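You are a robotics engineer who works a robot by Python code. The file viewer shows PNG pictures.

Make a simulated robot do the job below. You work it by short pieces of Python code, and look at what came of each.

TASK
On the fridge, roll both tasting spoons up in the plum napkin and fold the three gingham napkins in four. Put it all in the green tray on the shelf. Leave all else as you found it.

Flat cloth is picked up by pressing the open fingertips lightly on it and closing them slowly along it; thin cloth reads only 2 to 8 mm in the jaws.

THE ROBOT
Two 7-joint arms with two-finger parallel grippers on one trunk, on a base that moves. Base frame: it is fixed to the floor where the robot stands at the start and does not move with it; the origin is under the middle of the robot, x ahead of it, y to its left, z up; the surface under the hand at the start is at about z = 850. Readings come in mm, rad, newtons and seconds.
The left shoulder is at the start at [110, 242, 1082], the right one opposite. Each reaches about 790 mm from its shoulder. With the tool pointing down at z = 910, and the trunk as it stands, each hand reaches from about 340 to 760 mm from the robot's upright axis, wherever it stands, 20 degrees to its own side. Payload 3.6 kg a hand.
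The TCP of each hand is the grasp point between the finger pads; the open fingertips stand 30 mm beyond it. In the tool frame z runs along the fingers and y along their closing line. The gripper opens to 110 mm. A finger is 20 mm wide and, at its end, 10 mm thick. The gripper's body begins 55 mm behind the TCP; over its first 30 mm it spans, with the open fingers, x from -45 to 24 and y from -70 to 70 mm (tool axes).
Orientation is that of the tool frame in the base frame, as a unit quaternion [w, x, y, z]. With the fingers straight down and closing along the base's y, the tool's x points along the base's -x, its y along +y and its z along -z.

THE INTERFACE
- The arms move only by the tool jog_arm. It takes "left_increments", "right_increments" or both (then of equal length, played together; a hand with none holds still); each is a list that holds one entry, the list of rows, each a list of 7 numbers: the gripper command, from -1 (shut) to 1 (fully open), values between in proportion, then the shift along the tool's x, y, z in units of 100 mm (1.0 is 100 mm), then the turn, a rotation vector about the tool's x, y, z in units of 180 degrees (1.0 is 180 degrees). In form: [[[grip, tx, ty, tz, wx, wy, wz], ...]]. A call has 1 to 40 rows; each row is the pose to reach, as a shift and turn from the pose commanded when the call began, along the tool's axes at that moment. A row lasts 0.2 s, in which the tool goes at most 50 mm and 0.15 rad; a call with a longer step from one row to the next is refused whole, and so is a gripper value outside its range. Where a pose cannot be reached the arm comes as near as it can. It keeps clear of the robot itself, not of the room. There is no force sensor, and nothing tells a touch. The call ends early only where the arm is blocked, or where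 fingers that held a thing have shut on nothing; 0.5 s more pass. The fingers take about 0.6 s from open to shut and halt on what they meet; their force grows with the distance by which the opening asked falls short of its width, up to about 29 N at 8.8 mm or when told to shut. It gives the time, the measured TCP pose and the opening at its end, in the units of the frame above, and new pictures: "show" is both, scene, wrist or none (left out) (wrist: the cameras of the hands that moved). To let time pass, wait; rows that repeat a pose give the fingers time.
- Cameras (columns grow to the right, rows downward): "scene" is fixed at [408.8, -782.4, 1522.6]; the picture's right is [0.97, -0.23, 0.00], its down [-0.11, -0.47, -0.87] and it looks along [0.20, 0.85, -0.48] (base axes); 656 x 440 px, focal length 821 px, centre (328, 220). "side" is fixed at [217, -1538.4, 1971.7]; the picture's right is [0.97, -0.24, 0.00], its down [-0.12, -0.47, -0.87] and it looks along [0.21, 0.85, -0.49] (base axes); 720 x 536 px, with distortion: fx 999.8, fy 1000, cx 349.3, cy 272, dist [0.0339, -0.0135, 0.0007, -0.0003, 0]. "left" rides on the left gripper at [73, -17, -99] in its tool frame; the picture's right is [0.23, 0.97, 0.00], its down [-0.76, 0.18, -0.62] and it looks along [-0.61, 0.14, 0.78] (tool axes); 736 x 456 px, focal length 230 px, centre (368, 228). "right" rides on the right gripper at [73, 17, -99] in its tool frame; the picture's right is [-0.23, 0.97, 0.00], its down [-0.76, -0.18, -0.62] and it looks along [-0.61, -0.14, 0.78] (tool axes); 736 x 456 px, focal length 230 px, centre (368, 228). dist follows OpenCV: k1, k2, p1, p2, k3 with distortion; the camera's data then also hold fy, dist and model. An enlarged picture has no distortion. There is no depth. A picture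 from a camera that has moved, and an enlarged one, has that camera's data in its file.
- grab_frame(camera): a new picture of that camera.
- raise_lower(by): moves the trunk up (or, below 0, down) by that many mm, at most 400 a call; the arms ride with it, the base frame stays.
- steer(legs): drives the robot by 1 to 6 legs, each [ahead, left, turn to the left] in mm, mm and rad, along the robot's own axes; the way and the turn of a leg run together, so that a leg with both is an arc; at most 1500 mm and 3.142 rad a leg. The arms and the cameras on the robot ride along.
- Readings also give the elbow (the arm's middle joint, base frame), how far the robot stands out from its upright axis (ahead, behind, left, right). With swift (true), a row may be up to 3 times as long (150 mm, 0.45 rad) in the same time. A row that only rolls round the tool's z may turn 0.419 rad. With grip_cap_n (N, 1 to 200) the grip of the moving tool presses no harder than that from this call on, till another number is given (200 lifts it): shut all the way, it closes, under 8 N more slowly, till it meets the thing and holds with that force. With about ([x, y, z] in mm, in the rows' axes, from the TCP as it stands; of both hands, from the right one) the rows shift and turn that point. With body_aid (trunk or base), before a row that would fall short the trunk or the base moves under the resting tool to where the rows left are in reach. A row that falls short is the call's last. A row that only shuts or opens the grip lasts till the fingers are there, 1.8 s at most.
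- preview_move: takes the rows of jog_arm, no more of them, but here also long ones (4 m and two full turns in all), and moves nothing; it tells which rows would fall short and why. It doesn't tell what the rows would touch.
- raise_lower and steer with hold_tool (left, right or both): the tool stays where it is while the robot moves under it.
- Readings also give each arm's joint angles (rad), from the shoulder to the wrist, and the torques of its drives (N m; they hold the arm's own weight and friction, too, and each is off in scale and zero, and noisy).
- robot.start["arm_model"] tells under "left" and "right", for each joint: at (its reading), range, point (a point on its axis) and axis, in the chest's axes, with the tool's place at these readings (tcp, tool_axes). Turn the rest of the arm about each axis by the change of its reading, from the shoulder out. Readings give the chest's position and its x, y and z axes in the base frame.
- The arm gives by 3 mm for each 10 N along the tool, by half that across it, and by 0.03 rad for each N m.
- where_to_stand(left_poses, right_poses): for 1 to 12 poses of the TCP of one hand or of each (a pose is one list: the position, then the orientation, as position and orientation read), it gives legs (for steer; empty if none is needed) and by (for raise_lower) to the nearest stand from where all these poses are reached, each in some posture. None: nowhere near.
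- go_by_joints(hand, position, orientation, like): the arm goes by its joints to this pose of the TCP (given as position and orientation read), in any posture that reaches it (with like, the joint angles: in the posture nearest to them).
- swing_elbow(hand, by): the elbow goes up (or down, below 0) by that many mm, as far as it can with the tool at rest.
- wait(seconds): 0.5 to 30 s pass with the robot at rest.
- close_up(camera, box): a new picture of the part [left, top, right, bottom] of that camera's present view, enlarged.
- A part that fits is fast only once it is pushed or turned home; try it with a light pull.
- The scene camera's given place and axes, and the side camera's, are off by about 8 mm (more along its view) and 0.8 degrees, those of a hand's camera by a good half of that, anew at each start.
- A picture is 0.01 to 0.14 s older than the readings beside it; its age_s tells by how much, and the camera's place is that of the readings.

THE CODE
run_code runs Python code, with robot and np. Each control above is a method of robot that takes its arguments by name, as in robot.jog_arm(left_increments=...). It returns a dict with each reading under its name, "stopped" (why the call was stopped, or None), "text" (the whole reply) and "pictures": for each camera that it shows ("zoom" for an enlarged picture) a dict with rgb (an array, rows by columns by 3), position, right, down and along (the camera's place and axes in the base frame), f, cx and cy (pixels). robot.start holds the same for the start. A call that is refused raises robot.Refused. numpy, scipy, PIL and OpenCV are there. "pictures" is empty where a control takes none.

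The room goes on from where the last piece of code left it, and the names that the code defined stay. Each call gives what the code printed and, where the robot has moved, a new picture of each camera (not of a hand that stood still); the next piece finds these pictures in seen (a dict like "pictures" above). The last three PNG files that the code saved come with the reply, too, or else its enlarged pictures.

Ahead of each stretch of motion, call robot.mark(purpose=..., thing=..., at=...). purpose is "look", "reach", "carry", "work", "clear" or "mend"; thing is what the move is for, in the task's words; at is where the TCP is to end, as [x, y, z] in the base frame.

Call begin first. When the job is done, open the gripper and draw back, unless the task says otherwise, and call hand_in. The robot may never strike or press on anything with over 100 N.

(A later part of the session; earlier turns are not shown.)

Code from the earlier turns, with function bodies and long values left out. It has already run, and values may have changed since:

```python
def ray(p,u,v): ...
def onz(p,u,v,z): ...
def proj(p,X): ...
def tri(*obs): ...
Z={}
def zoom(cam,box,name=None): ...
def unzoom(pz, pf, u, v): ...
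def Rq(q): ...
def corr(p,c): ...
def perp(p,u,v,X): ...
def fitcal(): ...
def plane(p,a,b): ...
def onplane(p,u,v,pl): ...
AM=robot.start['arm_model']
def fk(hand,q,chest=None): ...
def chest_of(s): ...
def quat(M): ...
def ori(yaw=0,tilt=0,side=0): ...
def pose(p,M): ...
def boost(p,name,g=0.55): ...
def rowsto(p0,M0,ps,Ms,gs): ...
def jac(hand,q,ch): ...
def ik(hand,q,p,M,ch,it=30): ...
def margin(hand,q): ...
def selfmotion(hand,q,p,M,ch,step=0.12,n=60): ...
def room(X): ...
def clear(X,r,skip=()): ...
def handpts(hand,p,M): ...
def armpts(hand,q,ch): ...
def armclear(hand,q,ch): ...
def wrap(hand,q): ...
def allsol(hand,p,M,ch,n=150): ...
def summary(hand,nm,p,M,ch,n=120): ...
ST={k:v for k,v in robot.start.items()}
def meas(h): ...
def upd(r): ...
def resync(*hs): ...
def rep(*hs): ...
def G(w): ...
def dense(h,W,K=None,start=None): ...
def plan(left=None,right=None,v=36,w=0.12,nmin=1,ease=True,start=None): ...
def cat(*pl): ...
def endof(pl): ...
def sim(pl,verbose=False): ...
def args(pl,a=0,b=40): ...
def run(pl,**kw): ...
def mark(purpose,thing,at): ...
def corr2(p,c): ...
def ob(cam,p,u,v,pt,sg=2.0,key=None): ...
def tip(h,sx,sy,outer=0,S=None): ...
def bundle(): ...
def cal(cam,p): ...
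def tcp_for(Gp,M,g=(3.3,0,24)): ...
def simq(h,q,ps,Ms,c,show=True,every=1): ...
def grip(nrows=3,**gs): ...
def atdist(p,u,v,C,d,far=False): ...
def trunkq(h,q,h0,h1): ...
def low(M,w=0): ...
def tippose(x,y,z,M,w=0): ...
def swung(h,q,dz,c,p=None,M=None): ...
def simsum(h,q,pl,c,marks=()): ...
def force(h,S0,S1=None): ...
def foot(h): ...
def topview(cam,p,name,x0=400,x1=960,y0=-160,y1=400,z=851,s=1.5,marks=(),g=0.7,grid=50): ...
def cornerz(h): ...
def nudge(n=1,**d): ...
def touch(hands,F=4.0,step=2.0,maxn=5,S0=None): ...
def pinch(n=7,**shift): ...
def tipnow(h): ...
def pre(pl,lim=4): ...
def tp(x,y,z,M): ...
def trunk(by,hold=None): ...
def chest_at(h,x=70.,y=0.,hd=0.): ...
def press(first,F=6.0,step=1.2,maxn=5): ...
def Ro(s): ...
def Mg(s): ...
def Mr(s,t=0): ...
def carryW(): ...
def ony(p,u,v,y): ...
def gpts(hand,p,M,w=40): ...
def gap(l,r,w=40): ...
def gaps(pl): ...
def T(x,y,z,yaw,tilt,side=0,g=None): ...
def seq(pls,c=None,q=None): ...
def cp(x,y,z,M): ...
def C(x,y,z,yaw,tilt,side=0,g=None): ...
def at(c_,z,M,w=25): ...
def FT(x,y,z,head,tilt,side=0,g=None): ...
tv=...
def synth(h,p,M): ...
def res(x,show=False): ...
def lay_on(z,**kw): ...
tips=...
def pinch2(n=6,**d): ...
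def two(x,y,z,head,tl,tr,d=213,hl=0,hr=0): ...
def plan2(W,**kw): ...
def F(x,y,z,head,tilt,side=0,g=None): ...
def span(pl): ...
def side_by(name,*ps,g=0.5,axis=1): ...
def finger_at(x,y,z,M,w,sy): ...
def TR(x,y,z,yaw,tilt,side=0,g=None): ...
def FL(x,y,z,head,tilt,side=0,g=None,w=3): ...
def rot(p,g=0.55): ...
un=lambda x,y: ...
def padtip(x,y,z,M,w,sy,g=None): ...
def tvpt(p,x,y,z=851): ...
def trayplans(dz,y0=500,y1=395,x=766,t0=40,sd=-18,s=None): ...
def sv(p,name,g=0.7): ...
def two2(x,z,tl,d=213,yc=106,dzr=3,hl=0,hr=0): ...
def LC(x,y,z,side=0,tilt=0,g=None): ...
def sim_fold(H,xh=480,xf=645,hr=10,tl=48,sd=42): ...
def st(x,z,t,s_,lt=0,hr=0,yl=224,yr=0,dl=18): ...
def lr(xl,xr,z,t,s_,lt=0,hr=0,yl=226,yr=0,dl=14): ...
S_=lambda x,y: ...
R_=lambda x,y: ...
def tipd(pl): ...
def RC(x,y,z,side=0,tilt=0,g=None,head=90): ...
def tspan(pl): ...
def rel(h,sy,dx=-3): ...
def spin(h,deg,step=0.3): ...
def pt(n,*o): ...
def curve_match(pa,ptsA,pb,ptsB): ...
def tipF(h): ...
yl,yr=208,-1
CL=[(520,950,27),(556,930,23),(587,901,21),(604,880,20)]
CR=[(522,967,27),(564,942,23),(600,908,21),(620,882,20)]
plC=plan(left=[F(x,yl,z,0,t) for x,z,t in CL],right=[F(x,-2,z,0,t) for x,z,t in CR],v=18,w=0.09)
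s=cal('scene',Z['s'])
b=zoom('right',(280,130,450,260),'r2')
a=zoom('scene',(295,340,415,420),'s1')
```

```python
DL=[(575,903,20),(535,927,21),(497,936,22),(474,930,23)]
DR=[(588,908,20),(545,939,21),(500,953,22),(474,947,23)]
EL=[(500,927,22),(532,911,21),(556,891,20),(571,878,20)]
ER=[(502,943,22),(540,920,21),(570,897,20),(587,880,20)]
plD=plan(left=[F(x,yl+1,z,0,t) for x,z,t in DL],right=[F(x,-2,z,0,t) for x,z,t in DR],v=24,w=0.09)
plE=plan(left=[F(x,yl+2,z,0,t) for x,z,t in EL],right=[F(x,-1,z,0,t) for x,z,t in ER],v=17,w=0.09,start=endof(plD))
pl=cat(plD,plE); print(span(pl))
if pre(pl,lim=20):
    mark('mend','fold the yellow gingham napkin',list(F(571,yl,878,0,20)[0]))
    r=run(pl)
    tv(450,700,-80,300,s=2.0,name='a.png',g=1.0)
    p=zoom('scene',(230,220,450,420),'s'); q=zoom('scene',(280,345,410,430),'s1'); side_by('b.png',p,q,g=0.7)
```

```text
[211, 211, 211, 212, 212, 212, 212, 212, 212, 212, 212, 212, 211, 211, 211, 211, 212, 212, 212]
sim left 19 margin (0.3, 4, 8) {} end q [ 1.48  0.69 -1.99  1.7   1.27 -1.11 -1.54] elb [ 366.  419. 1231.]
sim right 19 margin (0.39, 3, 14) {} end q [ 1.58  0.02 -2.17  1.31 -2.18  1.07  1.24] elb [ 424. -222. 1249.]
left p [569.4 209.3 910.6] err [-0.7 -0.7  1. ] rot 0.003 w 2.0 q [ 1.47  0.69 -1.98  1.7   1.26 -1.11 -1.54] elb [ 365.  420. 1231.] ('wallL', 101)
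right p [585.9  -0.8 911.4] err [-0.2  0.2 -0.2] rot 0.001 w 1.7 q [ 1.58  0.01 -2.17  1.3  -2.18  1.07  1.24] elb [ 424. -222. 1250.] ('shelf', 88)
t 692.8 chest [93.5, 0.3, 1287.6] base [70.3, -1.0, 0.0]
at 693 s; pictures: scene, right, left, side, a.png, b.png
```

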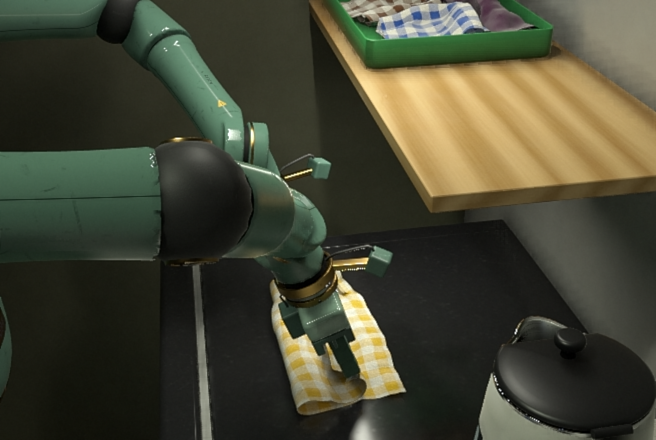

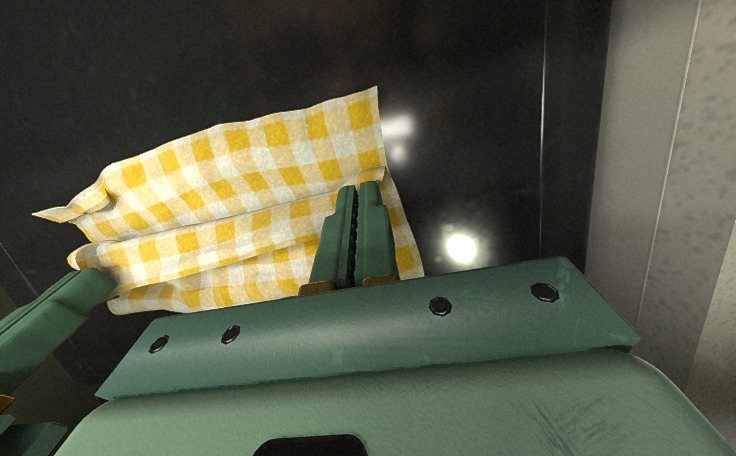

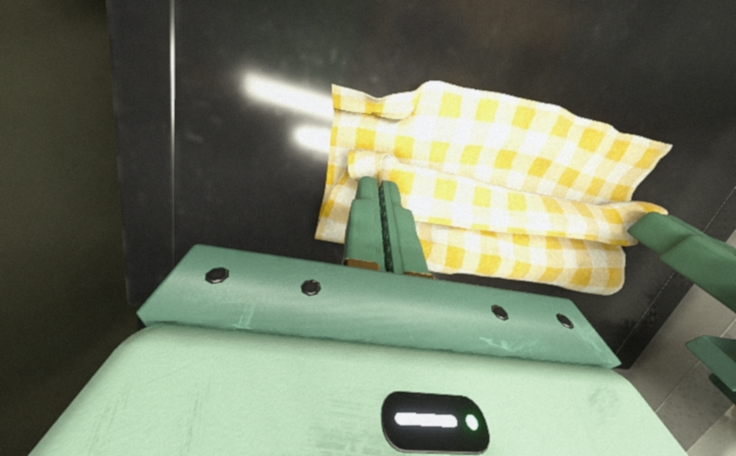

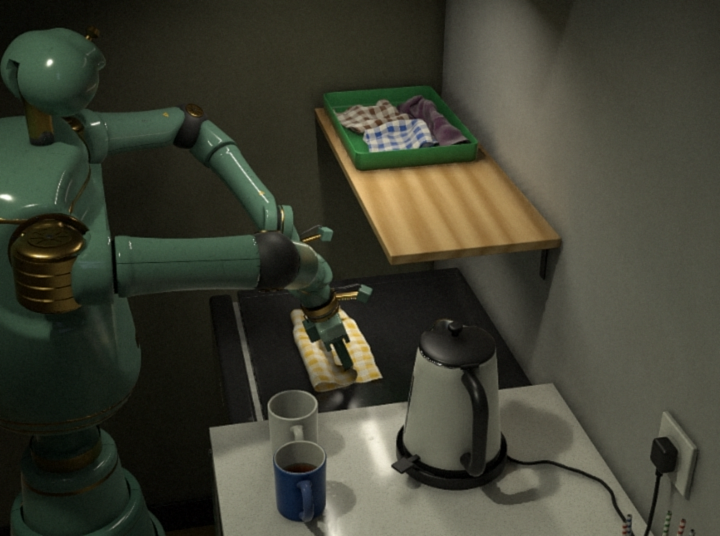

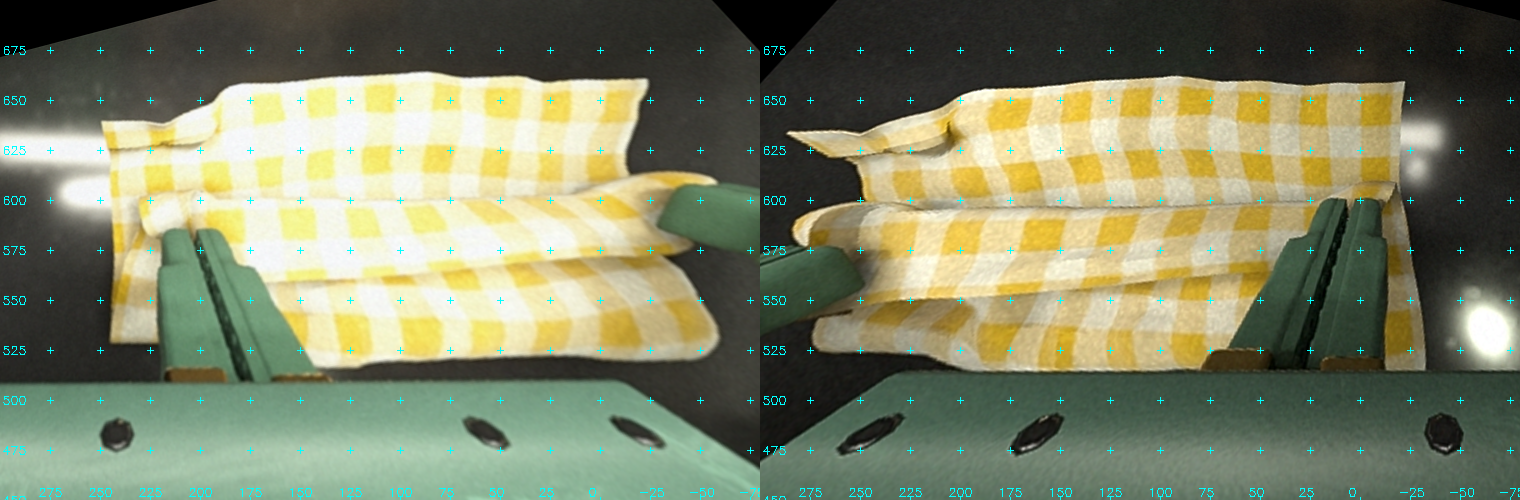

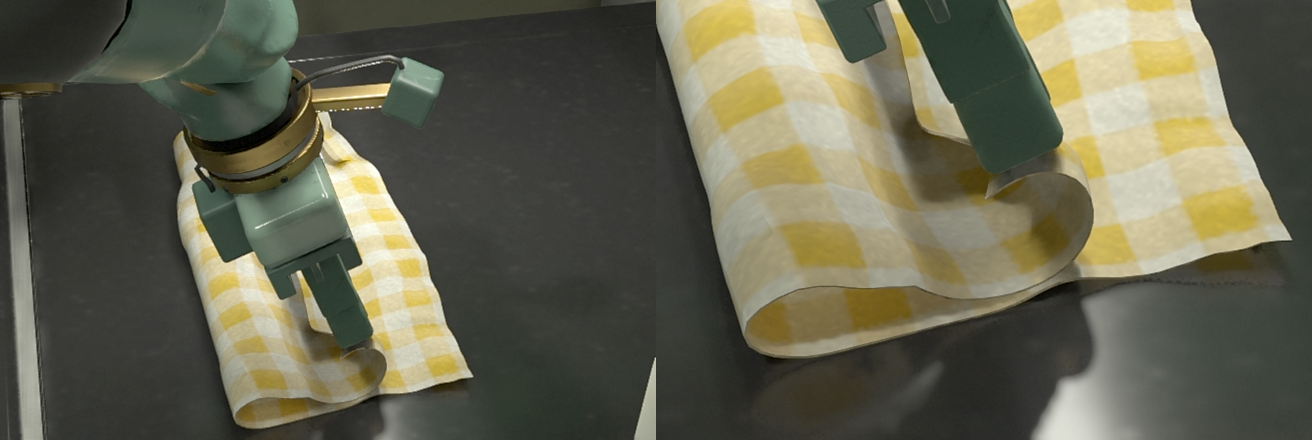

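```python
pl=plan(left=[F(573,210,878,0,20,0,G(10)),F(577,210,878,0,20,0,G(20)),F(588,210,880,0,21,0,G(24))],right=[F(589,-1,880,0,20,0,G(10)),F(593,-1,880,0,20,0,G(20)),F(603,-1,882,0,21,0,G(24))],v=8,w=0.09,nmin=5)
print(pl['left'][2])
if pre(pl,lim=20):
    mark('work','fold the yellow gingham napkin',list(F(588,210,880,0,21)[0]))
    r=run(pl)
    tv(450,700,-80,300,s=2.0,name='a.png',g=1.0)
    p=zoom('scene',(230,220,450,420),'s'); q=zoom('scene',(280,345,410,430),'s1'); side_by('b.png',p,q,g=0.7)
```

```text
[-0.811 -0.631 -0.599 -0.575 -0.564]
sim left 5 margin (0.58, 3, 0) {} end q [ 1.47  0.67 -1.97  1.64  1.27 -1.09 -1.58] elb [ 369.  413. 1230.]
sim right 5 margin (0.39, 3, 0) {} end q [ 1.57  0.   -2.17  1.24 -2.16  1.05  1.2 ] elb [ 423. -218. 1247.]
left p [586.1 209.7 912.1] err [-0.5 -0.3  0.5] rot 0.004 w 23.8 q [ 1.47  0.67 -1.97  1.65  1.27 -1.09 -1.58] elb [ 368.  414. 1231.] ('shelf', 98)
right p [601.4  -0.8 912.8] err [-0.2  0.2 -0.8] rot 0.004 w 23.8 q [ 1.57  0.   -2.17  1.24 -2.16  1.06  1.2 ] elb [ 423. -218. 1247.] ('shelf', 78)
t 694.1 chest [93.6, 0.6, 1287.6] base [70.3, -1.0, 0.0]
at 694 s; pictures: scene, right, left, side, a.png, b.png
```

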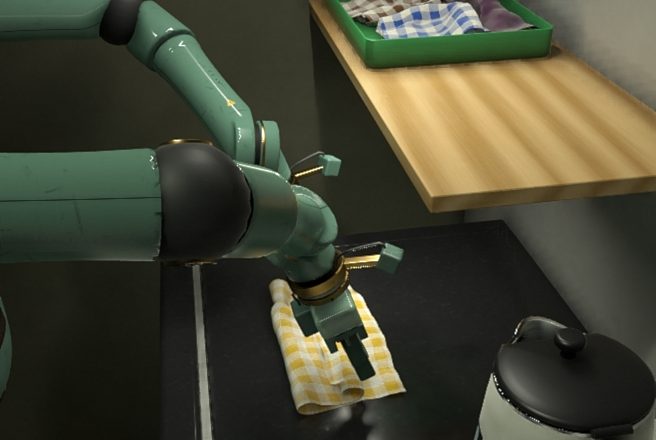

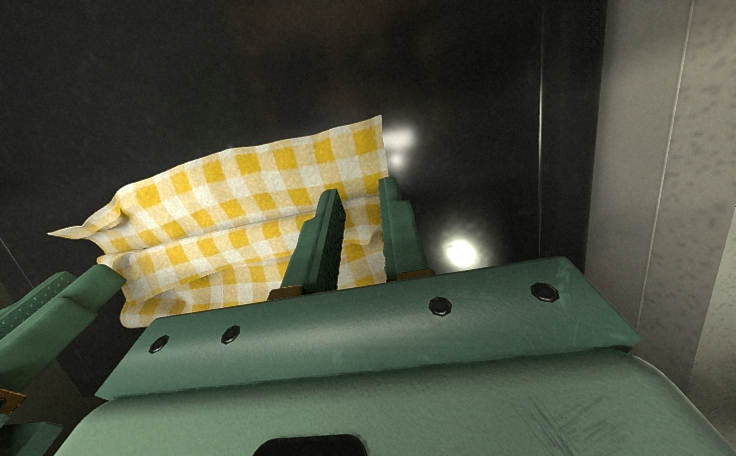

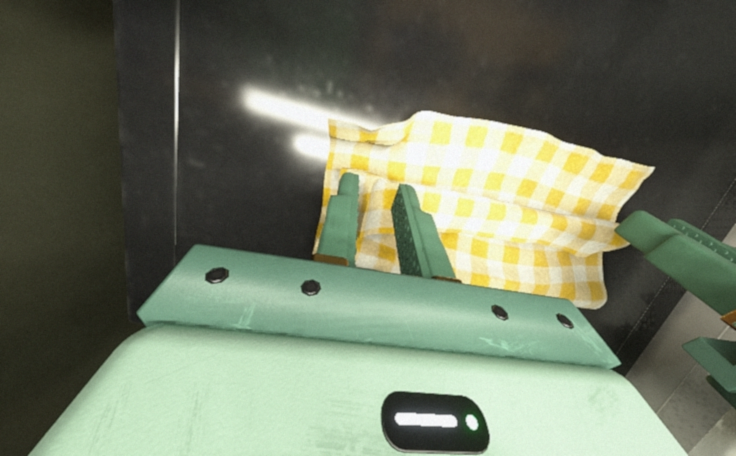

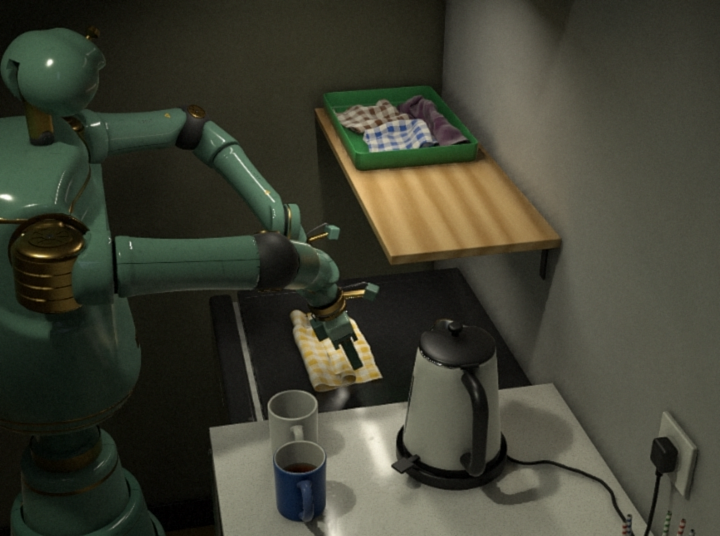

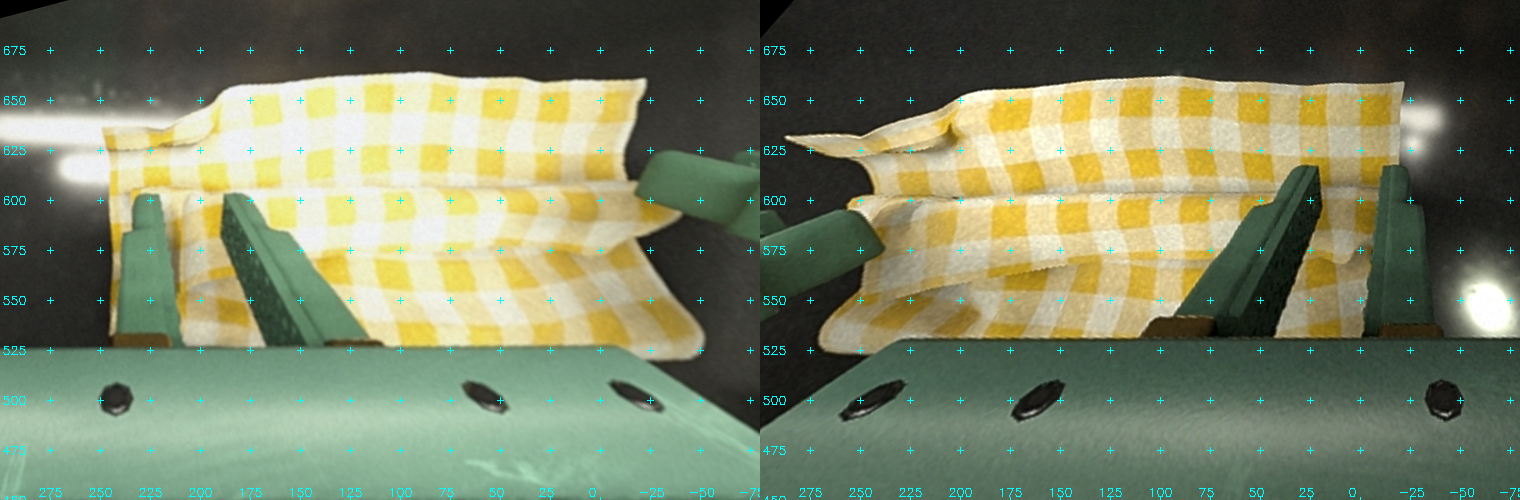

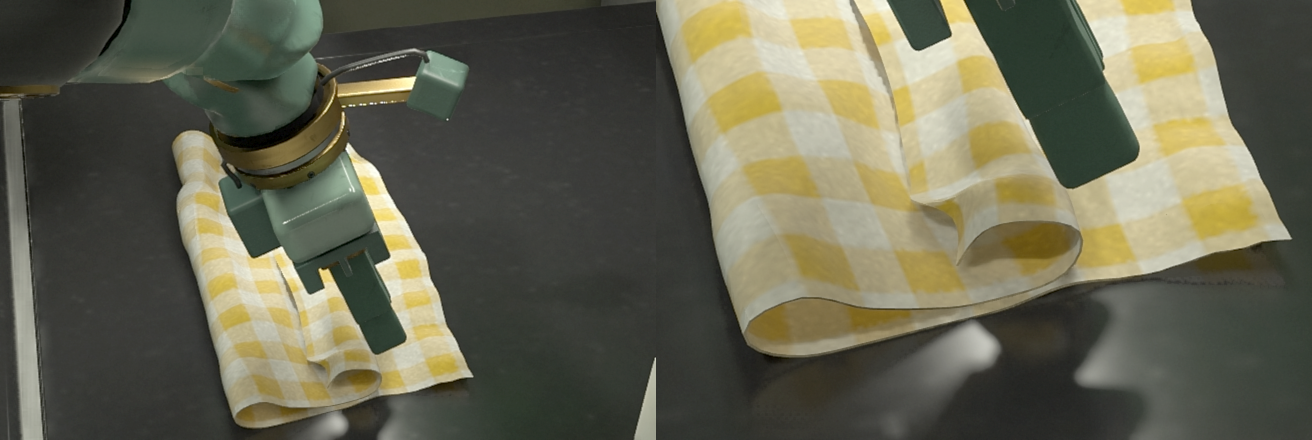

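```python
print(np.round(AM['left']['range'],2).T, np.round(AM['right']['range'],2).T)
c=chest_of(ST)
def test(h,y,head,tilt,side,x0=548,x1=595):
    W=[FT(x0+10,y,890,head*0.6,tilt*0.5+8,side,G(5)),FT(x0,y,875,head,tilt,side,G(0)),FT(x0,y,850,head,tilt,side,G(0)),FT(x1,y,850,head,tilt,side,G(100))]
    pl=plan(**{h:W}); print(h,head,tilt,side,end=''); simsum(h,np.array(ST[h+'_joint angles']),pl,c)
for head,tilt in[(90,0),(90,-15),(90,-30),(-90,0),(-90,15),(-90,30),(75,10),(60,15)]: test('left',205,head,tilt,0)
for head,tilt in[(90,0),(90,15),(90,30),(-90,0),(-90,-15),(75,15),(60,15)]: test('right',10,head,tilt,0)
```

```text
[[-1.15 -0.4  -2.57  0.03 -2.86 -2.86 -3.  ]
 [ 2.97  2.57  2.57  2.51  2.86  2.86  3.  ]] [[-1.15 -0.4  -2.57  0.03 -2.86 -2.86 -3.  ]
 [ 2.97  2.57  2.57  2.51  2.86  2.86  3.  ]]
left 90 0 0   left 18 bad 0 margin (np.float64(0.59), 3, 0) {} end q [ 1.4   0.47 -1.91  1.19  1.88 -1.27 -0.45] elb [ 392.  360. 1207.]
left 90 -15 0   left 19 bad 0 margin (np.float64(0.6), 3, 0) {} end q [ 1.35  0.58 -1.84  1.17  2.05 -1.1  -0.77] elb [ 375.  391. 1199.]
left 90 -30 0   left 20 bad 0 margin (np.float64(0.51), 5, 19) {'shelf': (40, 10)} end q [ 1.25  0.64 -1.72  1.07  2.35 -1.07 -1.14] elb [ 358.  406. 1179.]
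left -90 0 0   left 18 bad 0 margin (np.float64(-0.53), 7, 17) {} end q [ 1.04  0.47 -1.22  1.19  1.57 -1.7  -3.53] elb [ 357.  359. 1129.]
left -90 15 0   left 18 bad 0 margin (np.float64(-0.77), 7, 17) {} end q [ 0.82  0.45 -0.77  1.17  1.56 -1.74 -3.77] elb [ 324.  361. 1088.]
left -90 30 0   left 18 bad 0 margin (np.float64(-1.0), 7, 17) {} end q [ 0.69  0.35 -0.38  1.07  1.6  -1.84 -4.01] elb [ 307.  340. 1061.]
left 75 10 0   left 16 bad 0 margin (np.float64(0.58), 3, 13) {} end q [ 1.41  0.41 -1.94  1.21  1.75 -1.38 -0.51] elb [ 400.  340. 1207.]
left 60 15 0   left 13 bad 0 margin (np.float64(0.56), 3, 9) {} end q [ 1.41  0.41 -1.96  1.3   1.62 -1.39 -0.63] elb [ 399.  342. 1207.]
right 90 0 0   right 18 bad 0 margin (np.float64(0.22), 2, 17) {} end q [ 1.43 -0.18 -2.19  0.68 -1.58  1.23 -1.07] elb [ 405. -161. 1206.]
right 90 15 0   right 18 bad 0 margin (np.float64(0.39), 3, 6) {} end q [ 1.42  0.02 -2.07  0.9  -1.47  0.99 -1.07] elb [ 415. -223. 1205.]
right 90 30 0   right 18 bad 0 margin (np.float64(0.34), 3, 9) {} end q [ 1.34  0.17 -1.95  0.96 -1.27  0.83 -1.29] elb [ 408. -268. 1184.]
right -90 0 0   right 18 bad 0 margin (np.float64(0.27), 2, 17) {} end q [ 1.34 -0.14 -1.9   0.68 -1.94  1.37  2.05] elb [ 401. -172. 1185.]
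right -90 -15 0   right 19 bad 0 margin (np.float64(0.38), 2, 3) {} end q [ 1.3   0.07 -1.77  0.9  -1.84  1.16  2.05] elb [ 406. -235. 1175.]
right 75 15 0   right 15 bad 0 margin (np.float64(0.39), 3, 6) {} end q [ 1.45  0.05 -2.1   1.   -1.55  0.89 -0.65] elb [ 417. -232. 1212.]
right 60 15 0   right 13 bad 0 margin (np.float64(0.37), 3, 10) {} end q [ 1.47  0.05 -2.14  1.08 -1.66  0.84 -0.23] elb [ 419. -233. 1218.]
at 694 s; pictures: none, as the robot has not moved
```

```python
def SP(h,x0,y,z,w,lift=1.5):
    """rear finger's inner tip edge at x0,y,z; jaws close along x; front finger a little higher"""
    head=90 if h=='left' else -90
    for s in(lift,-lift):
        M=ori(head-180,0,s); sy=-1 if M[0,1]>0 else 1   # rear finger
        if (M@[0,sy,0])[2]<0: return padtip(x0,y,z,M,w,sy)
WL=[FT(575,208,893,30,13,0,G(12)),FT(552,203,890,70,3,0,G(0)),SP('left',543,200,876,0),SP('left',543,200,858,0)]
WR=[FT(588,2,895,-30,13,0,G(12)),FT(560,9,892,-70,3,0,G(0)),SP('right',547,12,878,0),SP('right',547,12,861,0)]
pl1=plan(left=WL,right=WR,v=30,w=0.135)
pl2=plan(left=[SP('left',543,200,847,0)],right=[SP('right',547,12,851,0)],v=5,start=endof(pl1))
pl3=plan(left=[SP('left',543,200,847,108)],right=[SP('right',547,12,851,108)],v=6,start=endof(pl2))
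seq([pl1,pl2,pl3]); print(pre(cat(pl1,pl2),lim=20))
```

```text
part 0 gap 18.3
   left 17 bad 0 margin (np.float64(0.58), 3, 15) {} end q [ 1.46  0.59 -1.98  1.52  1.73 -1.22 -0.22] elb [ 380.  394. 1224.]
   right 17 bad 0 margin (np.float64(0.34), 2, 6) {} end q [ 1.41  0.01 -1.94  1.13 -2.04  1.33  2.38] elb [ 414. -218. 1203.]
part 1 gap 92.2
   left 4 bad 0 margin (np.float64(0.58), 3, 0) {} end q [ 1.43  0.58 -1.98  1.5   1.72 -1.2  -0.23] elb [ 380.  391. 1217.]
   right 4 bad 0 margin (np.float64(0.4), 2, 2) {} end q [ 1.39  0.   -1.94  1.1  -2.04  1.32  2.38] elb [ 412. -215. 1197.]
part 2 gap 92.2
   left 11 bad 0 margin (np.float64(0.59), 3, 0) {} end q [ 1.4   0.47 -1.92  1.21  1.84 -1.24 -0.43] elb [ 393.  358. 1208.]
   right 11 bad 0 margin (np.float64(0.26), 2, 10) {} end q [ 1.34 -0.14 -1.91  0.68 -1.94  1.35  2.06] elb [ 402. -170. 1187.]
sim left 21 margin (0.58, 3, 15) {} end q [ 1.43  0.58 -1.98  1.5   1.72 -1.2  -0.23] elb [ 380.  391. 1217.]
sim right 21 margin (0.34, 2, 6) {} end q [ 1.39  0.   -1.94  1.1  -2.04  1.32  2.38] elb [ 412. -215. 1197.]
True
at 694 s; pictures: scene, side
```

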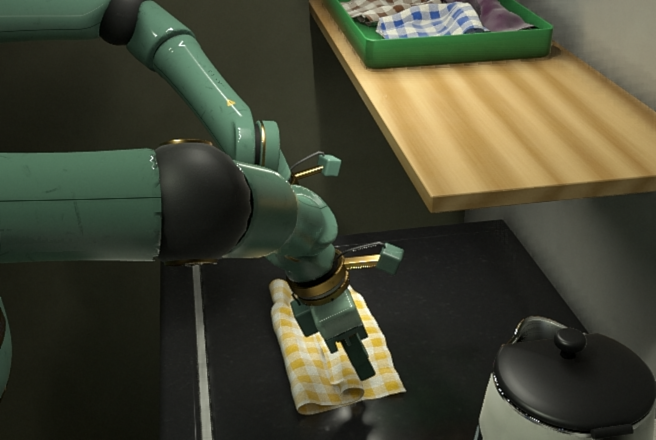

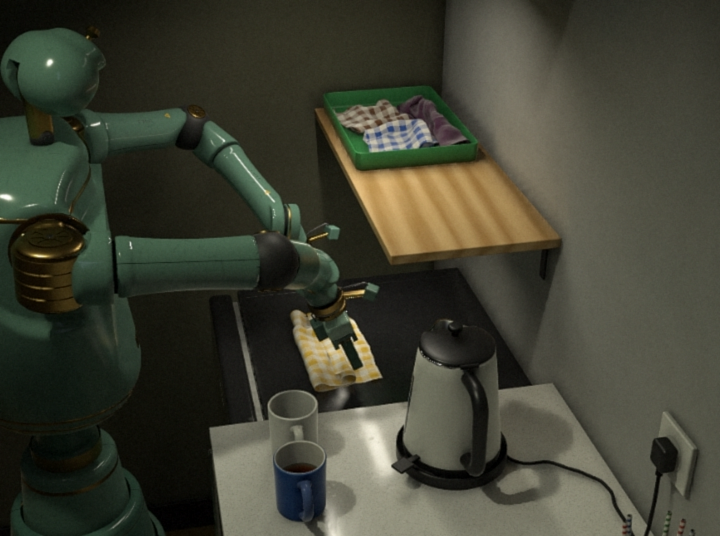

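```python
WL=[FT(577,220,893,30,13,0,G(12)),FT(552,211,890,70,3,0,G(0)),SP('left',543,200,876,0),SP('left',543,200,858,0)]
WR=[FT(588,-12,895,-30,13,0,G(12)),FT(560,0,892,-70,3,0,G(0)),SP('right',547,12,878,0),SP('right',547,12,861,0)]
pl1=plan(left=WL,right=WR,v=30,w=0.135)
pl2=plan(left=[SP('left',543,200,847.5,0)],right=[SP('right',547,12,851.5,0)],v=5,start=endof(pl1))
print(gaps(pl1))
if gaps(pl1)>30 and pre(cat(pl1,pl2),lim=20):
    mark('mend','curled edge of the yellow gingham napkin',list(SP('left',543,200,847.5,0)[0]))
    r=run(cat(pl1,pl2))
    tips('a.png',box=(230,100,510,290),g=0.9)
    p=zoom('scene',(230,220,450,420),'s'); q=zoom('scene',(280,345,410,430),'s1'); side_by('b.png',p,q,g=0.7)
```

```text
41.9
sim left 21 margin (0.58, 3, 20) {} end q [ 1.44  0.58 -1.99  1.5   1.72 -1.2  -0.23] elb [ 380.  391. 1218.]
sim right 21 margin (0.38, 2, 3) {} end q [ 1.39  0.   -1.94  1.1  -2.04  1.32  2.38] elb [ 412. -215. 1197.]
left p [541.3 199.8 878.2] err [-0.9 -0.2  0.7] rot 0.005 w 0.0 q [ 1.45  0.58 -2.01  1.51  1.72 -1.19 -0.22] elb [ 381.  390. 1222.] ('fridge', 84)
right p [546.1  12.2 881.5] err [-0.1  0.2  0. ] rot 0.006 w 0.0 q [ 1.38  0.01 -1.93  1.11 -2.05  1.33  2.38] elb [ 412. -216. 1195.] ('shelf', 84)
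t 698.7 chest [93.6, 0.4, 1287.2] base [70.3, -1.0, 0.0]
at 699 s; pictures: scene, right, left, side, a.png, b.png
```

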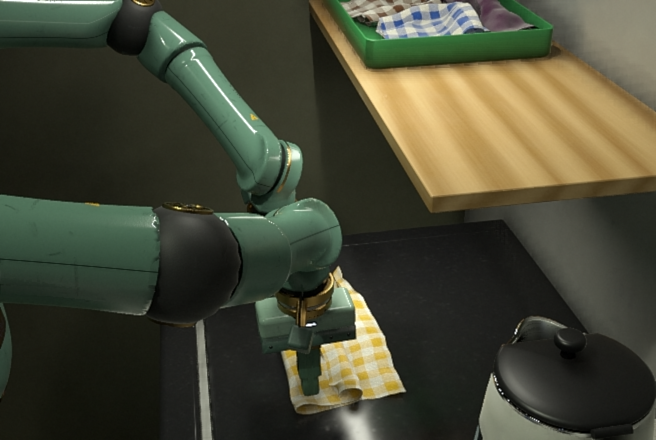

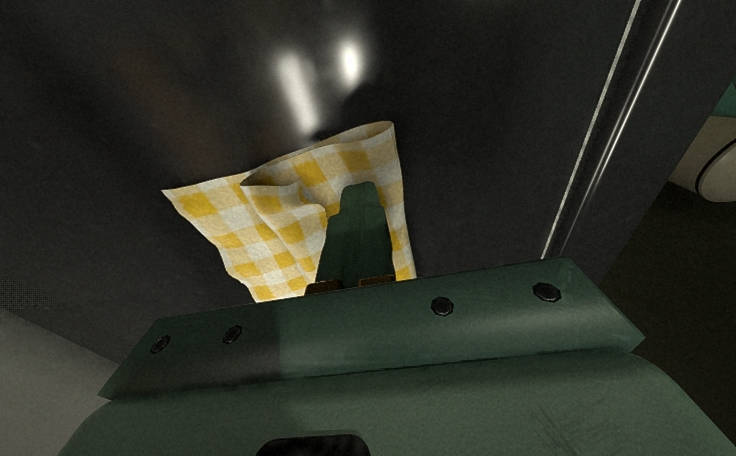

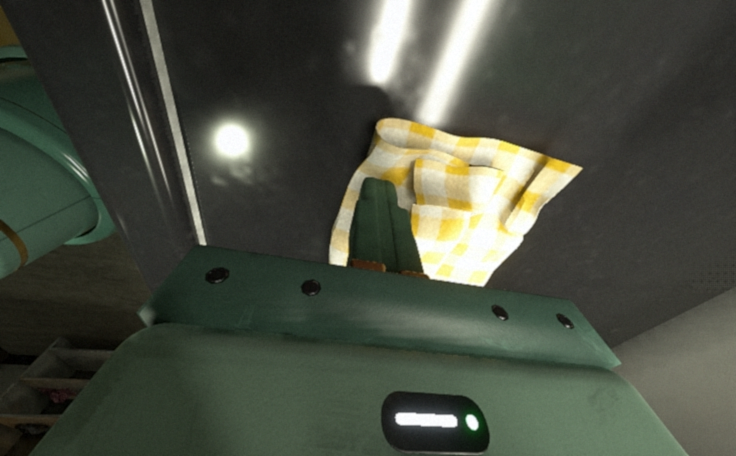

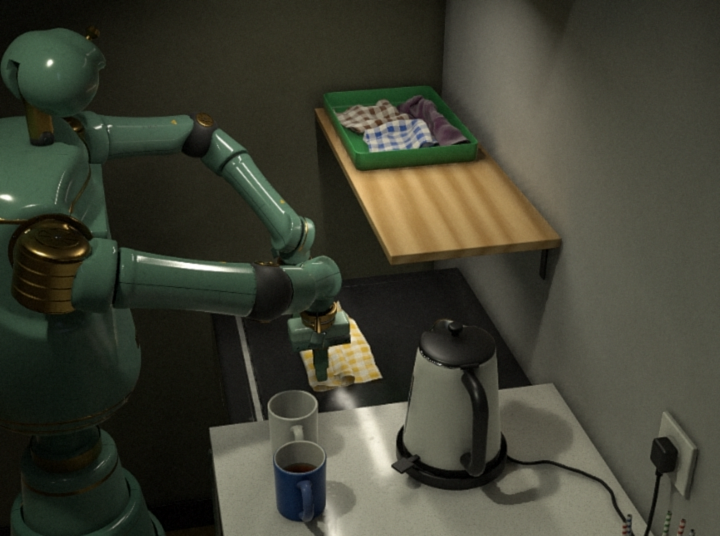

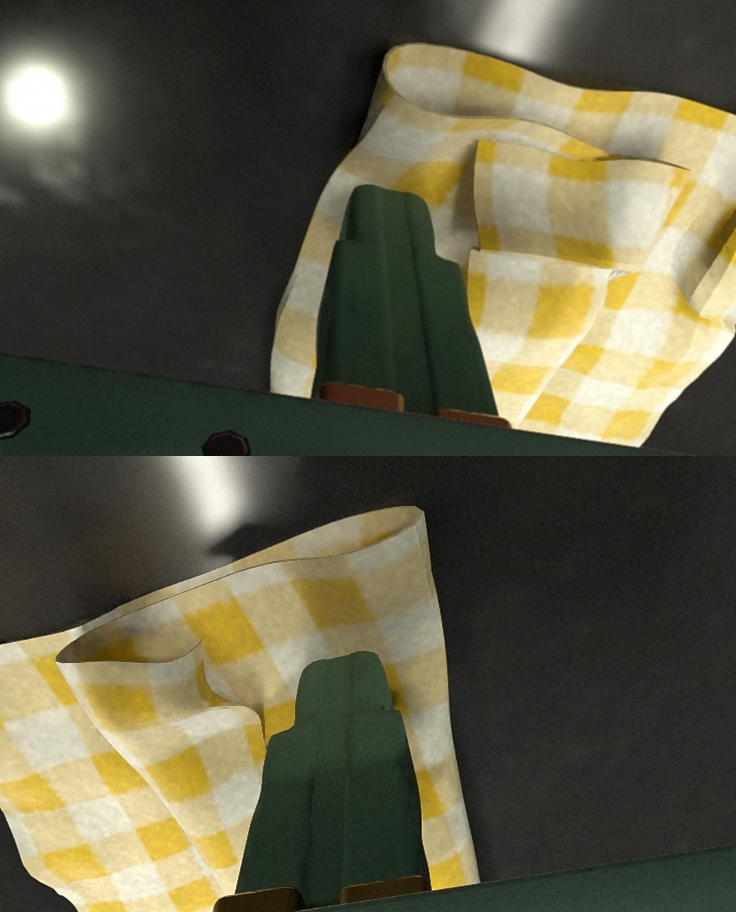

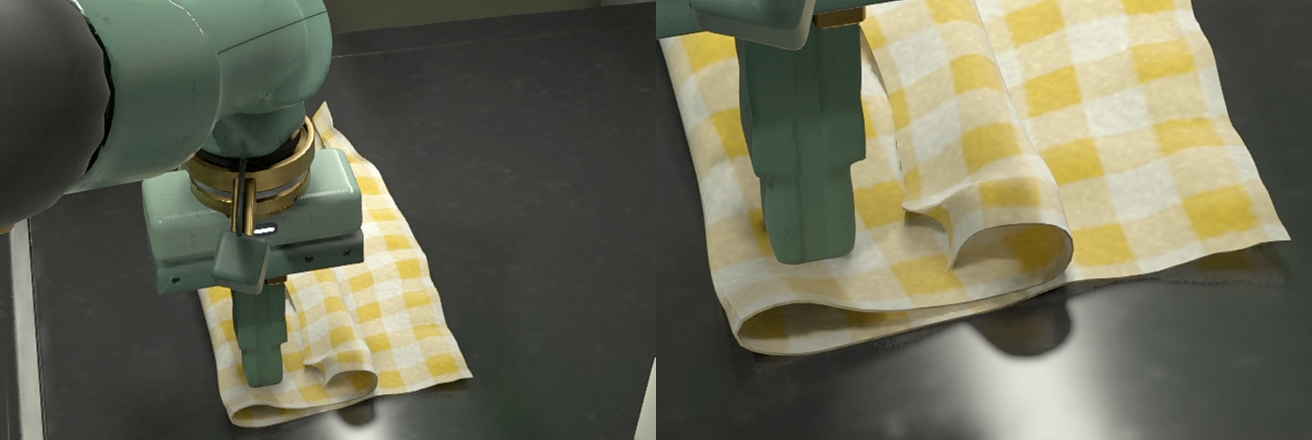

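```python
pl=plan(left=[SP('left',543,200,845.7,0),SP('left',543,200,845.7,40)],right=[SP('right',547,12,849.7,0),SP('right',547,12,849.7,40)],v=5)
print(pl['left'][2]*55+55, pl['left'][0].round(1))
if pre(pl,lim=20):
    mark('mend','curled edge of the yellow gingham napkin',list(SP('left',543,200,845.7,108)[0]))
    r=run(pl)
    tips('a.png',box=(250,100,600,300),g=0.9)
    p=zoom('scene',(230,220,450,420),'s'); q=zoom('scene',(280,345,410,430),'s1'); side_by('b.png',p,q,g=0.7)
```

```text
[ 1.557 10.933 20.31  29.686 36.718 40.   ] [[542.2 200.  875.7]
 [543.8 200.  875.7]
 [547.6 200.  875.8]
 [553.5 200.  875.9]
 [559.2 200.  876.1]
 [562.2 200.  876.2]]
sim left 6 margin (0.56, 3, 0) {} end q [ 1.44  0.54 -1.98  1.39  1.77 -1.19 -0.31] elb [ 386.  379. 1216.]
sim right 6 margin (0.36, 2, 5) {} end q [ 1.37 -0.04 -1.92  0.97 -2.02  1.33  2.27] elb [ 409. -202. 1192.]
left p [560.9 199.3 878.3] err [-1.3 -0.7  2.1] rot 0.005 w 40.3 q [ 1.44  0.54 -1.98  1.4   1.78 -1.2  -0.31] elb [ 386.  380. 1217.] ('shelf', 79)
right p [565.2  11.9 882.2] err [-1.  -0.1  2. ] rot 0.008 w 38.0 q [ 1.37 -0.04 -1.92  0.97 -2.01  1.34  2.27] elb [ 410. -203. 1193.] ('shelf', 68)
t 700.4 chest [92.8, 0.1, 1287.4] base [70.2, -1.0, 0.0]
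at 700 s; pictures: scene, right, left, side, a.png, b.png
```

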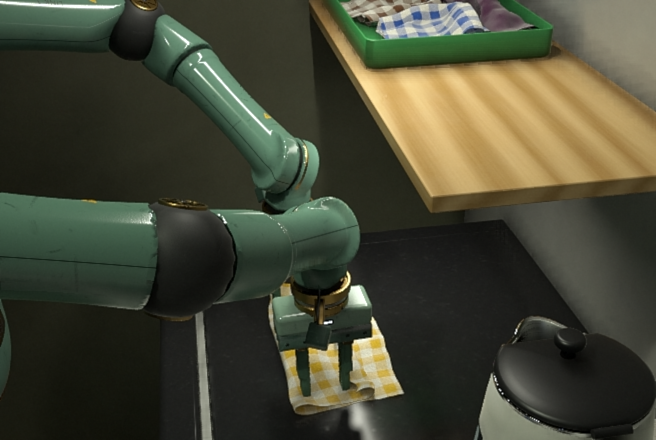

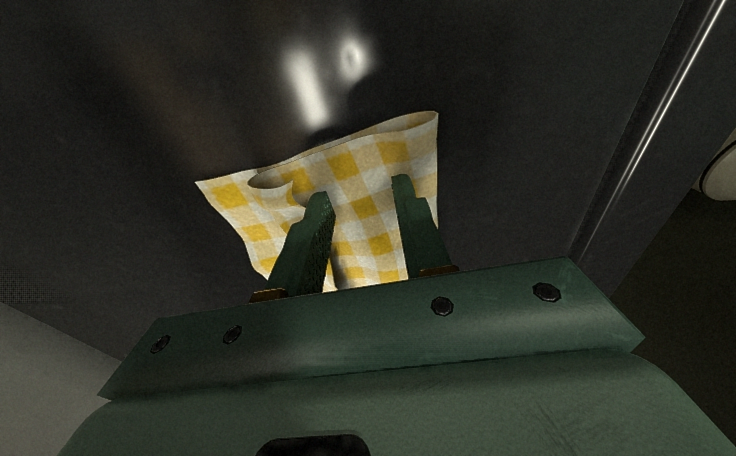

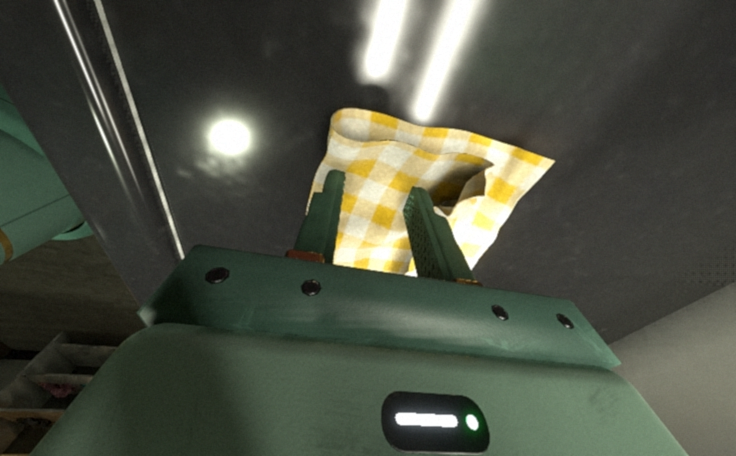

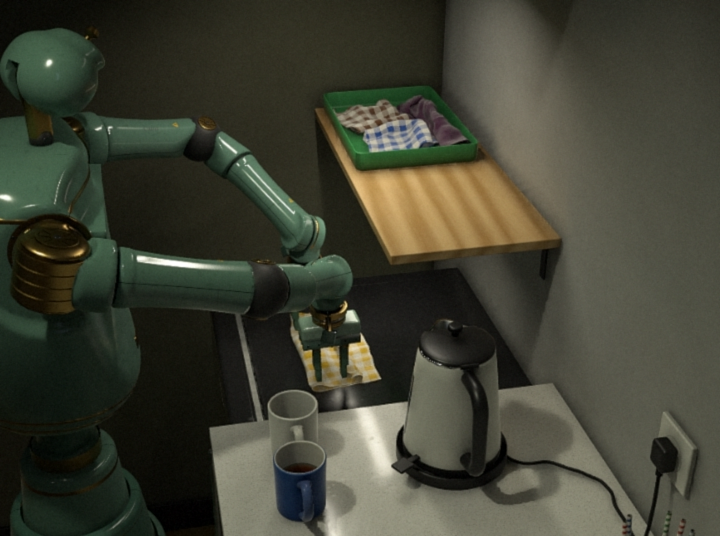

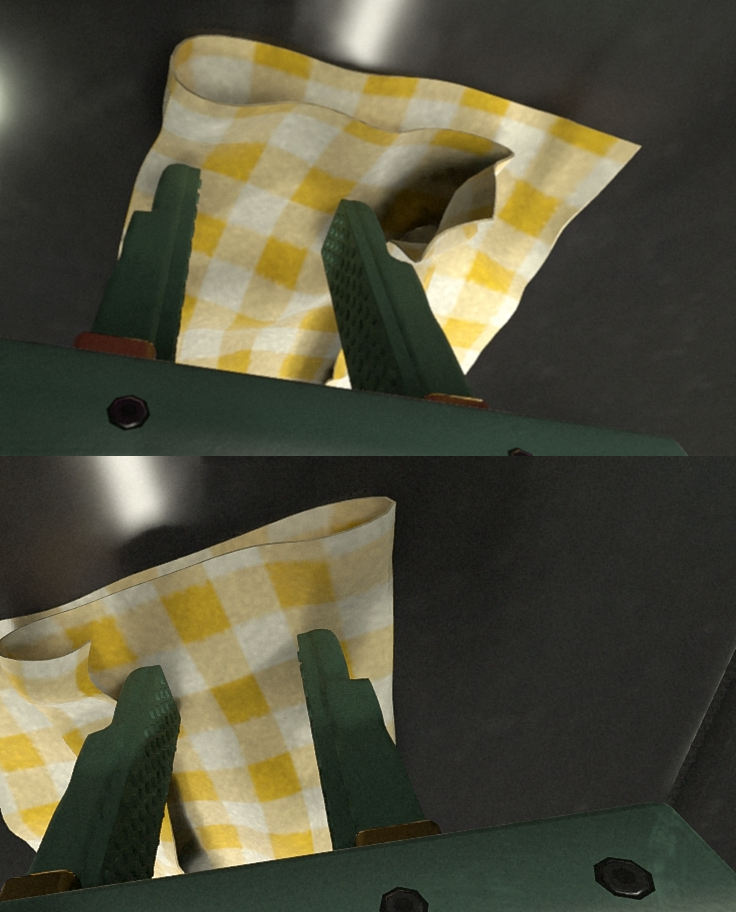

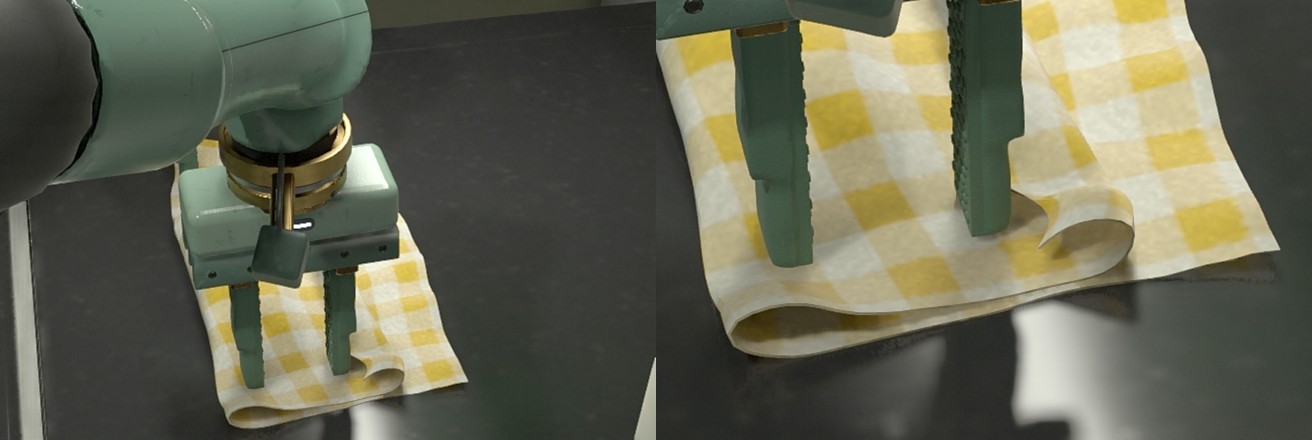

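```python
pl=plan(left=[SP('left',543,200,846.2,108)],right=[SP('right',546,12,850.2,108)],v=6)
print(pl['left'][2]*55+55)
if pre(pl,lim=20):
    r=run(pl)
    tips('a.png',box=(220,80,600,300),g=0.9)
    p=zoom('scene',(230,220,450,420),'s'); q=zoom('scene',(290,335,430,430),'s1'); side_by('b.png',p,q,g=0.7)
```

```text
[ 45.624  55.85   66.075  76.301  86.526  96.752 104.421 108.   ]
sim left 8 margin (0.59, 3, 0) {} end q [ 1.41  0.46 -1.94  1.2   1.85 -1.22 -0.44] elb [ 393.  357. 1209.]
sim right 8 margin (0.26, 2, 7) {} end q [ 1.34 -0.14 -1.9   0.68 -1.95  1.35  2.06] elb [ 400. -170. 1186.]
left p [595.5 199.6 879.3] err [-0.7 -0.4  1.7] rot 0.007 w 107.9 q [ 1.41  0.47 -1.93  1.21  1.86 -1.24 -0.44] elb [ 394.  358. 1209.] ('shelf', 56)
right p [597.9  12.1 882.9] err [-1.3  0.1  1.3] rot 0.01 w 108.2 q [ 1.34 -0.14 -1.9   0.69 -1.95  1.36  2.06] elb [ 402. -171. 1187.] ('shelf', 49)
t 702.5 chest [93.3, 0.1, 1287.3] base [70.2, -1.0, 0.0]
at 702 s; pictures: scene, right, left, side, a.png, b.png
```

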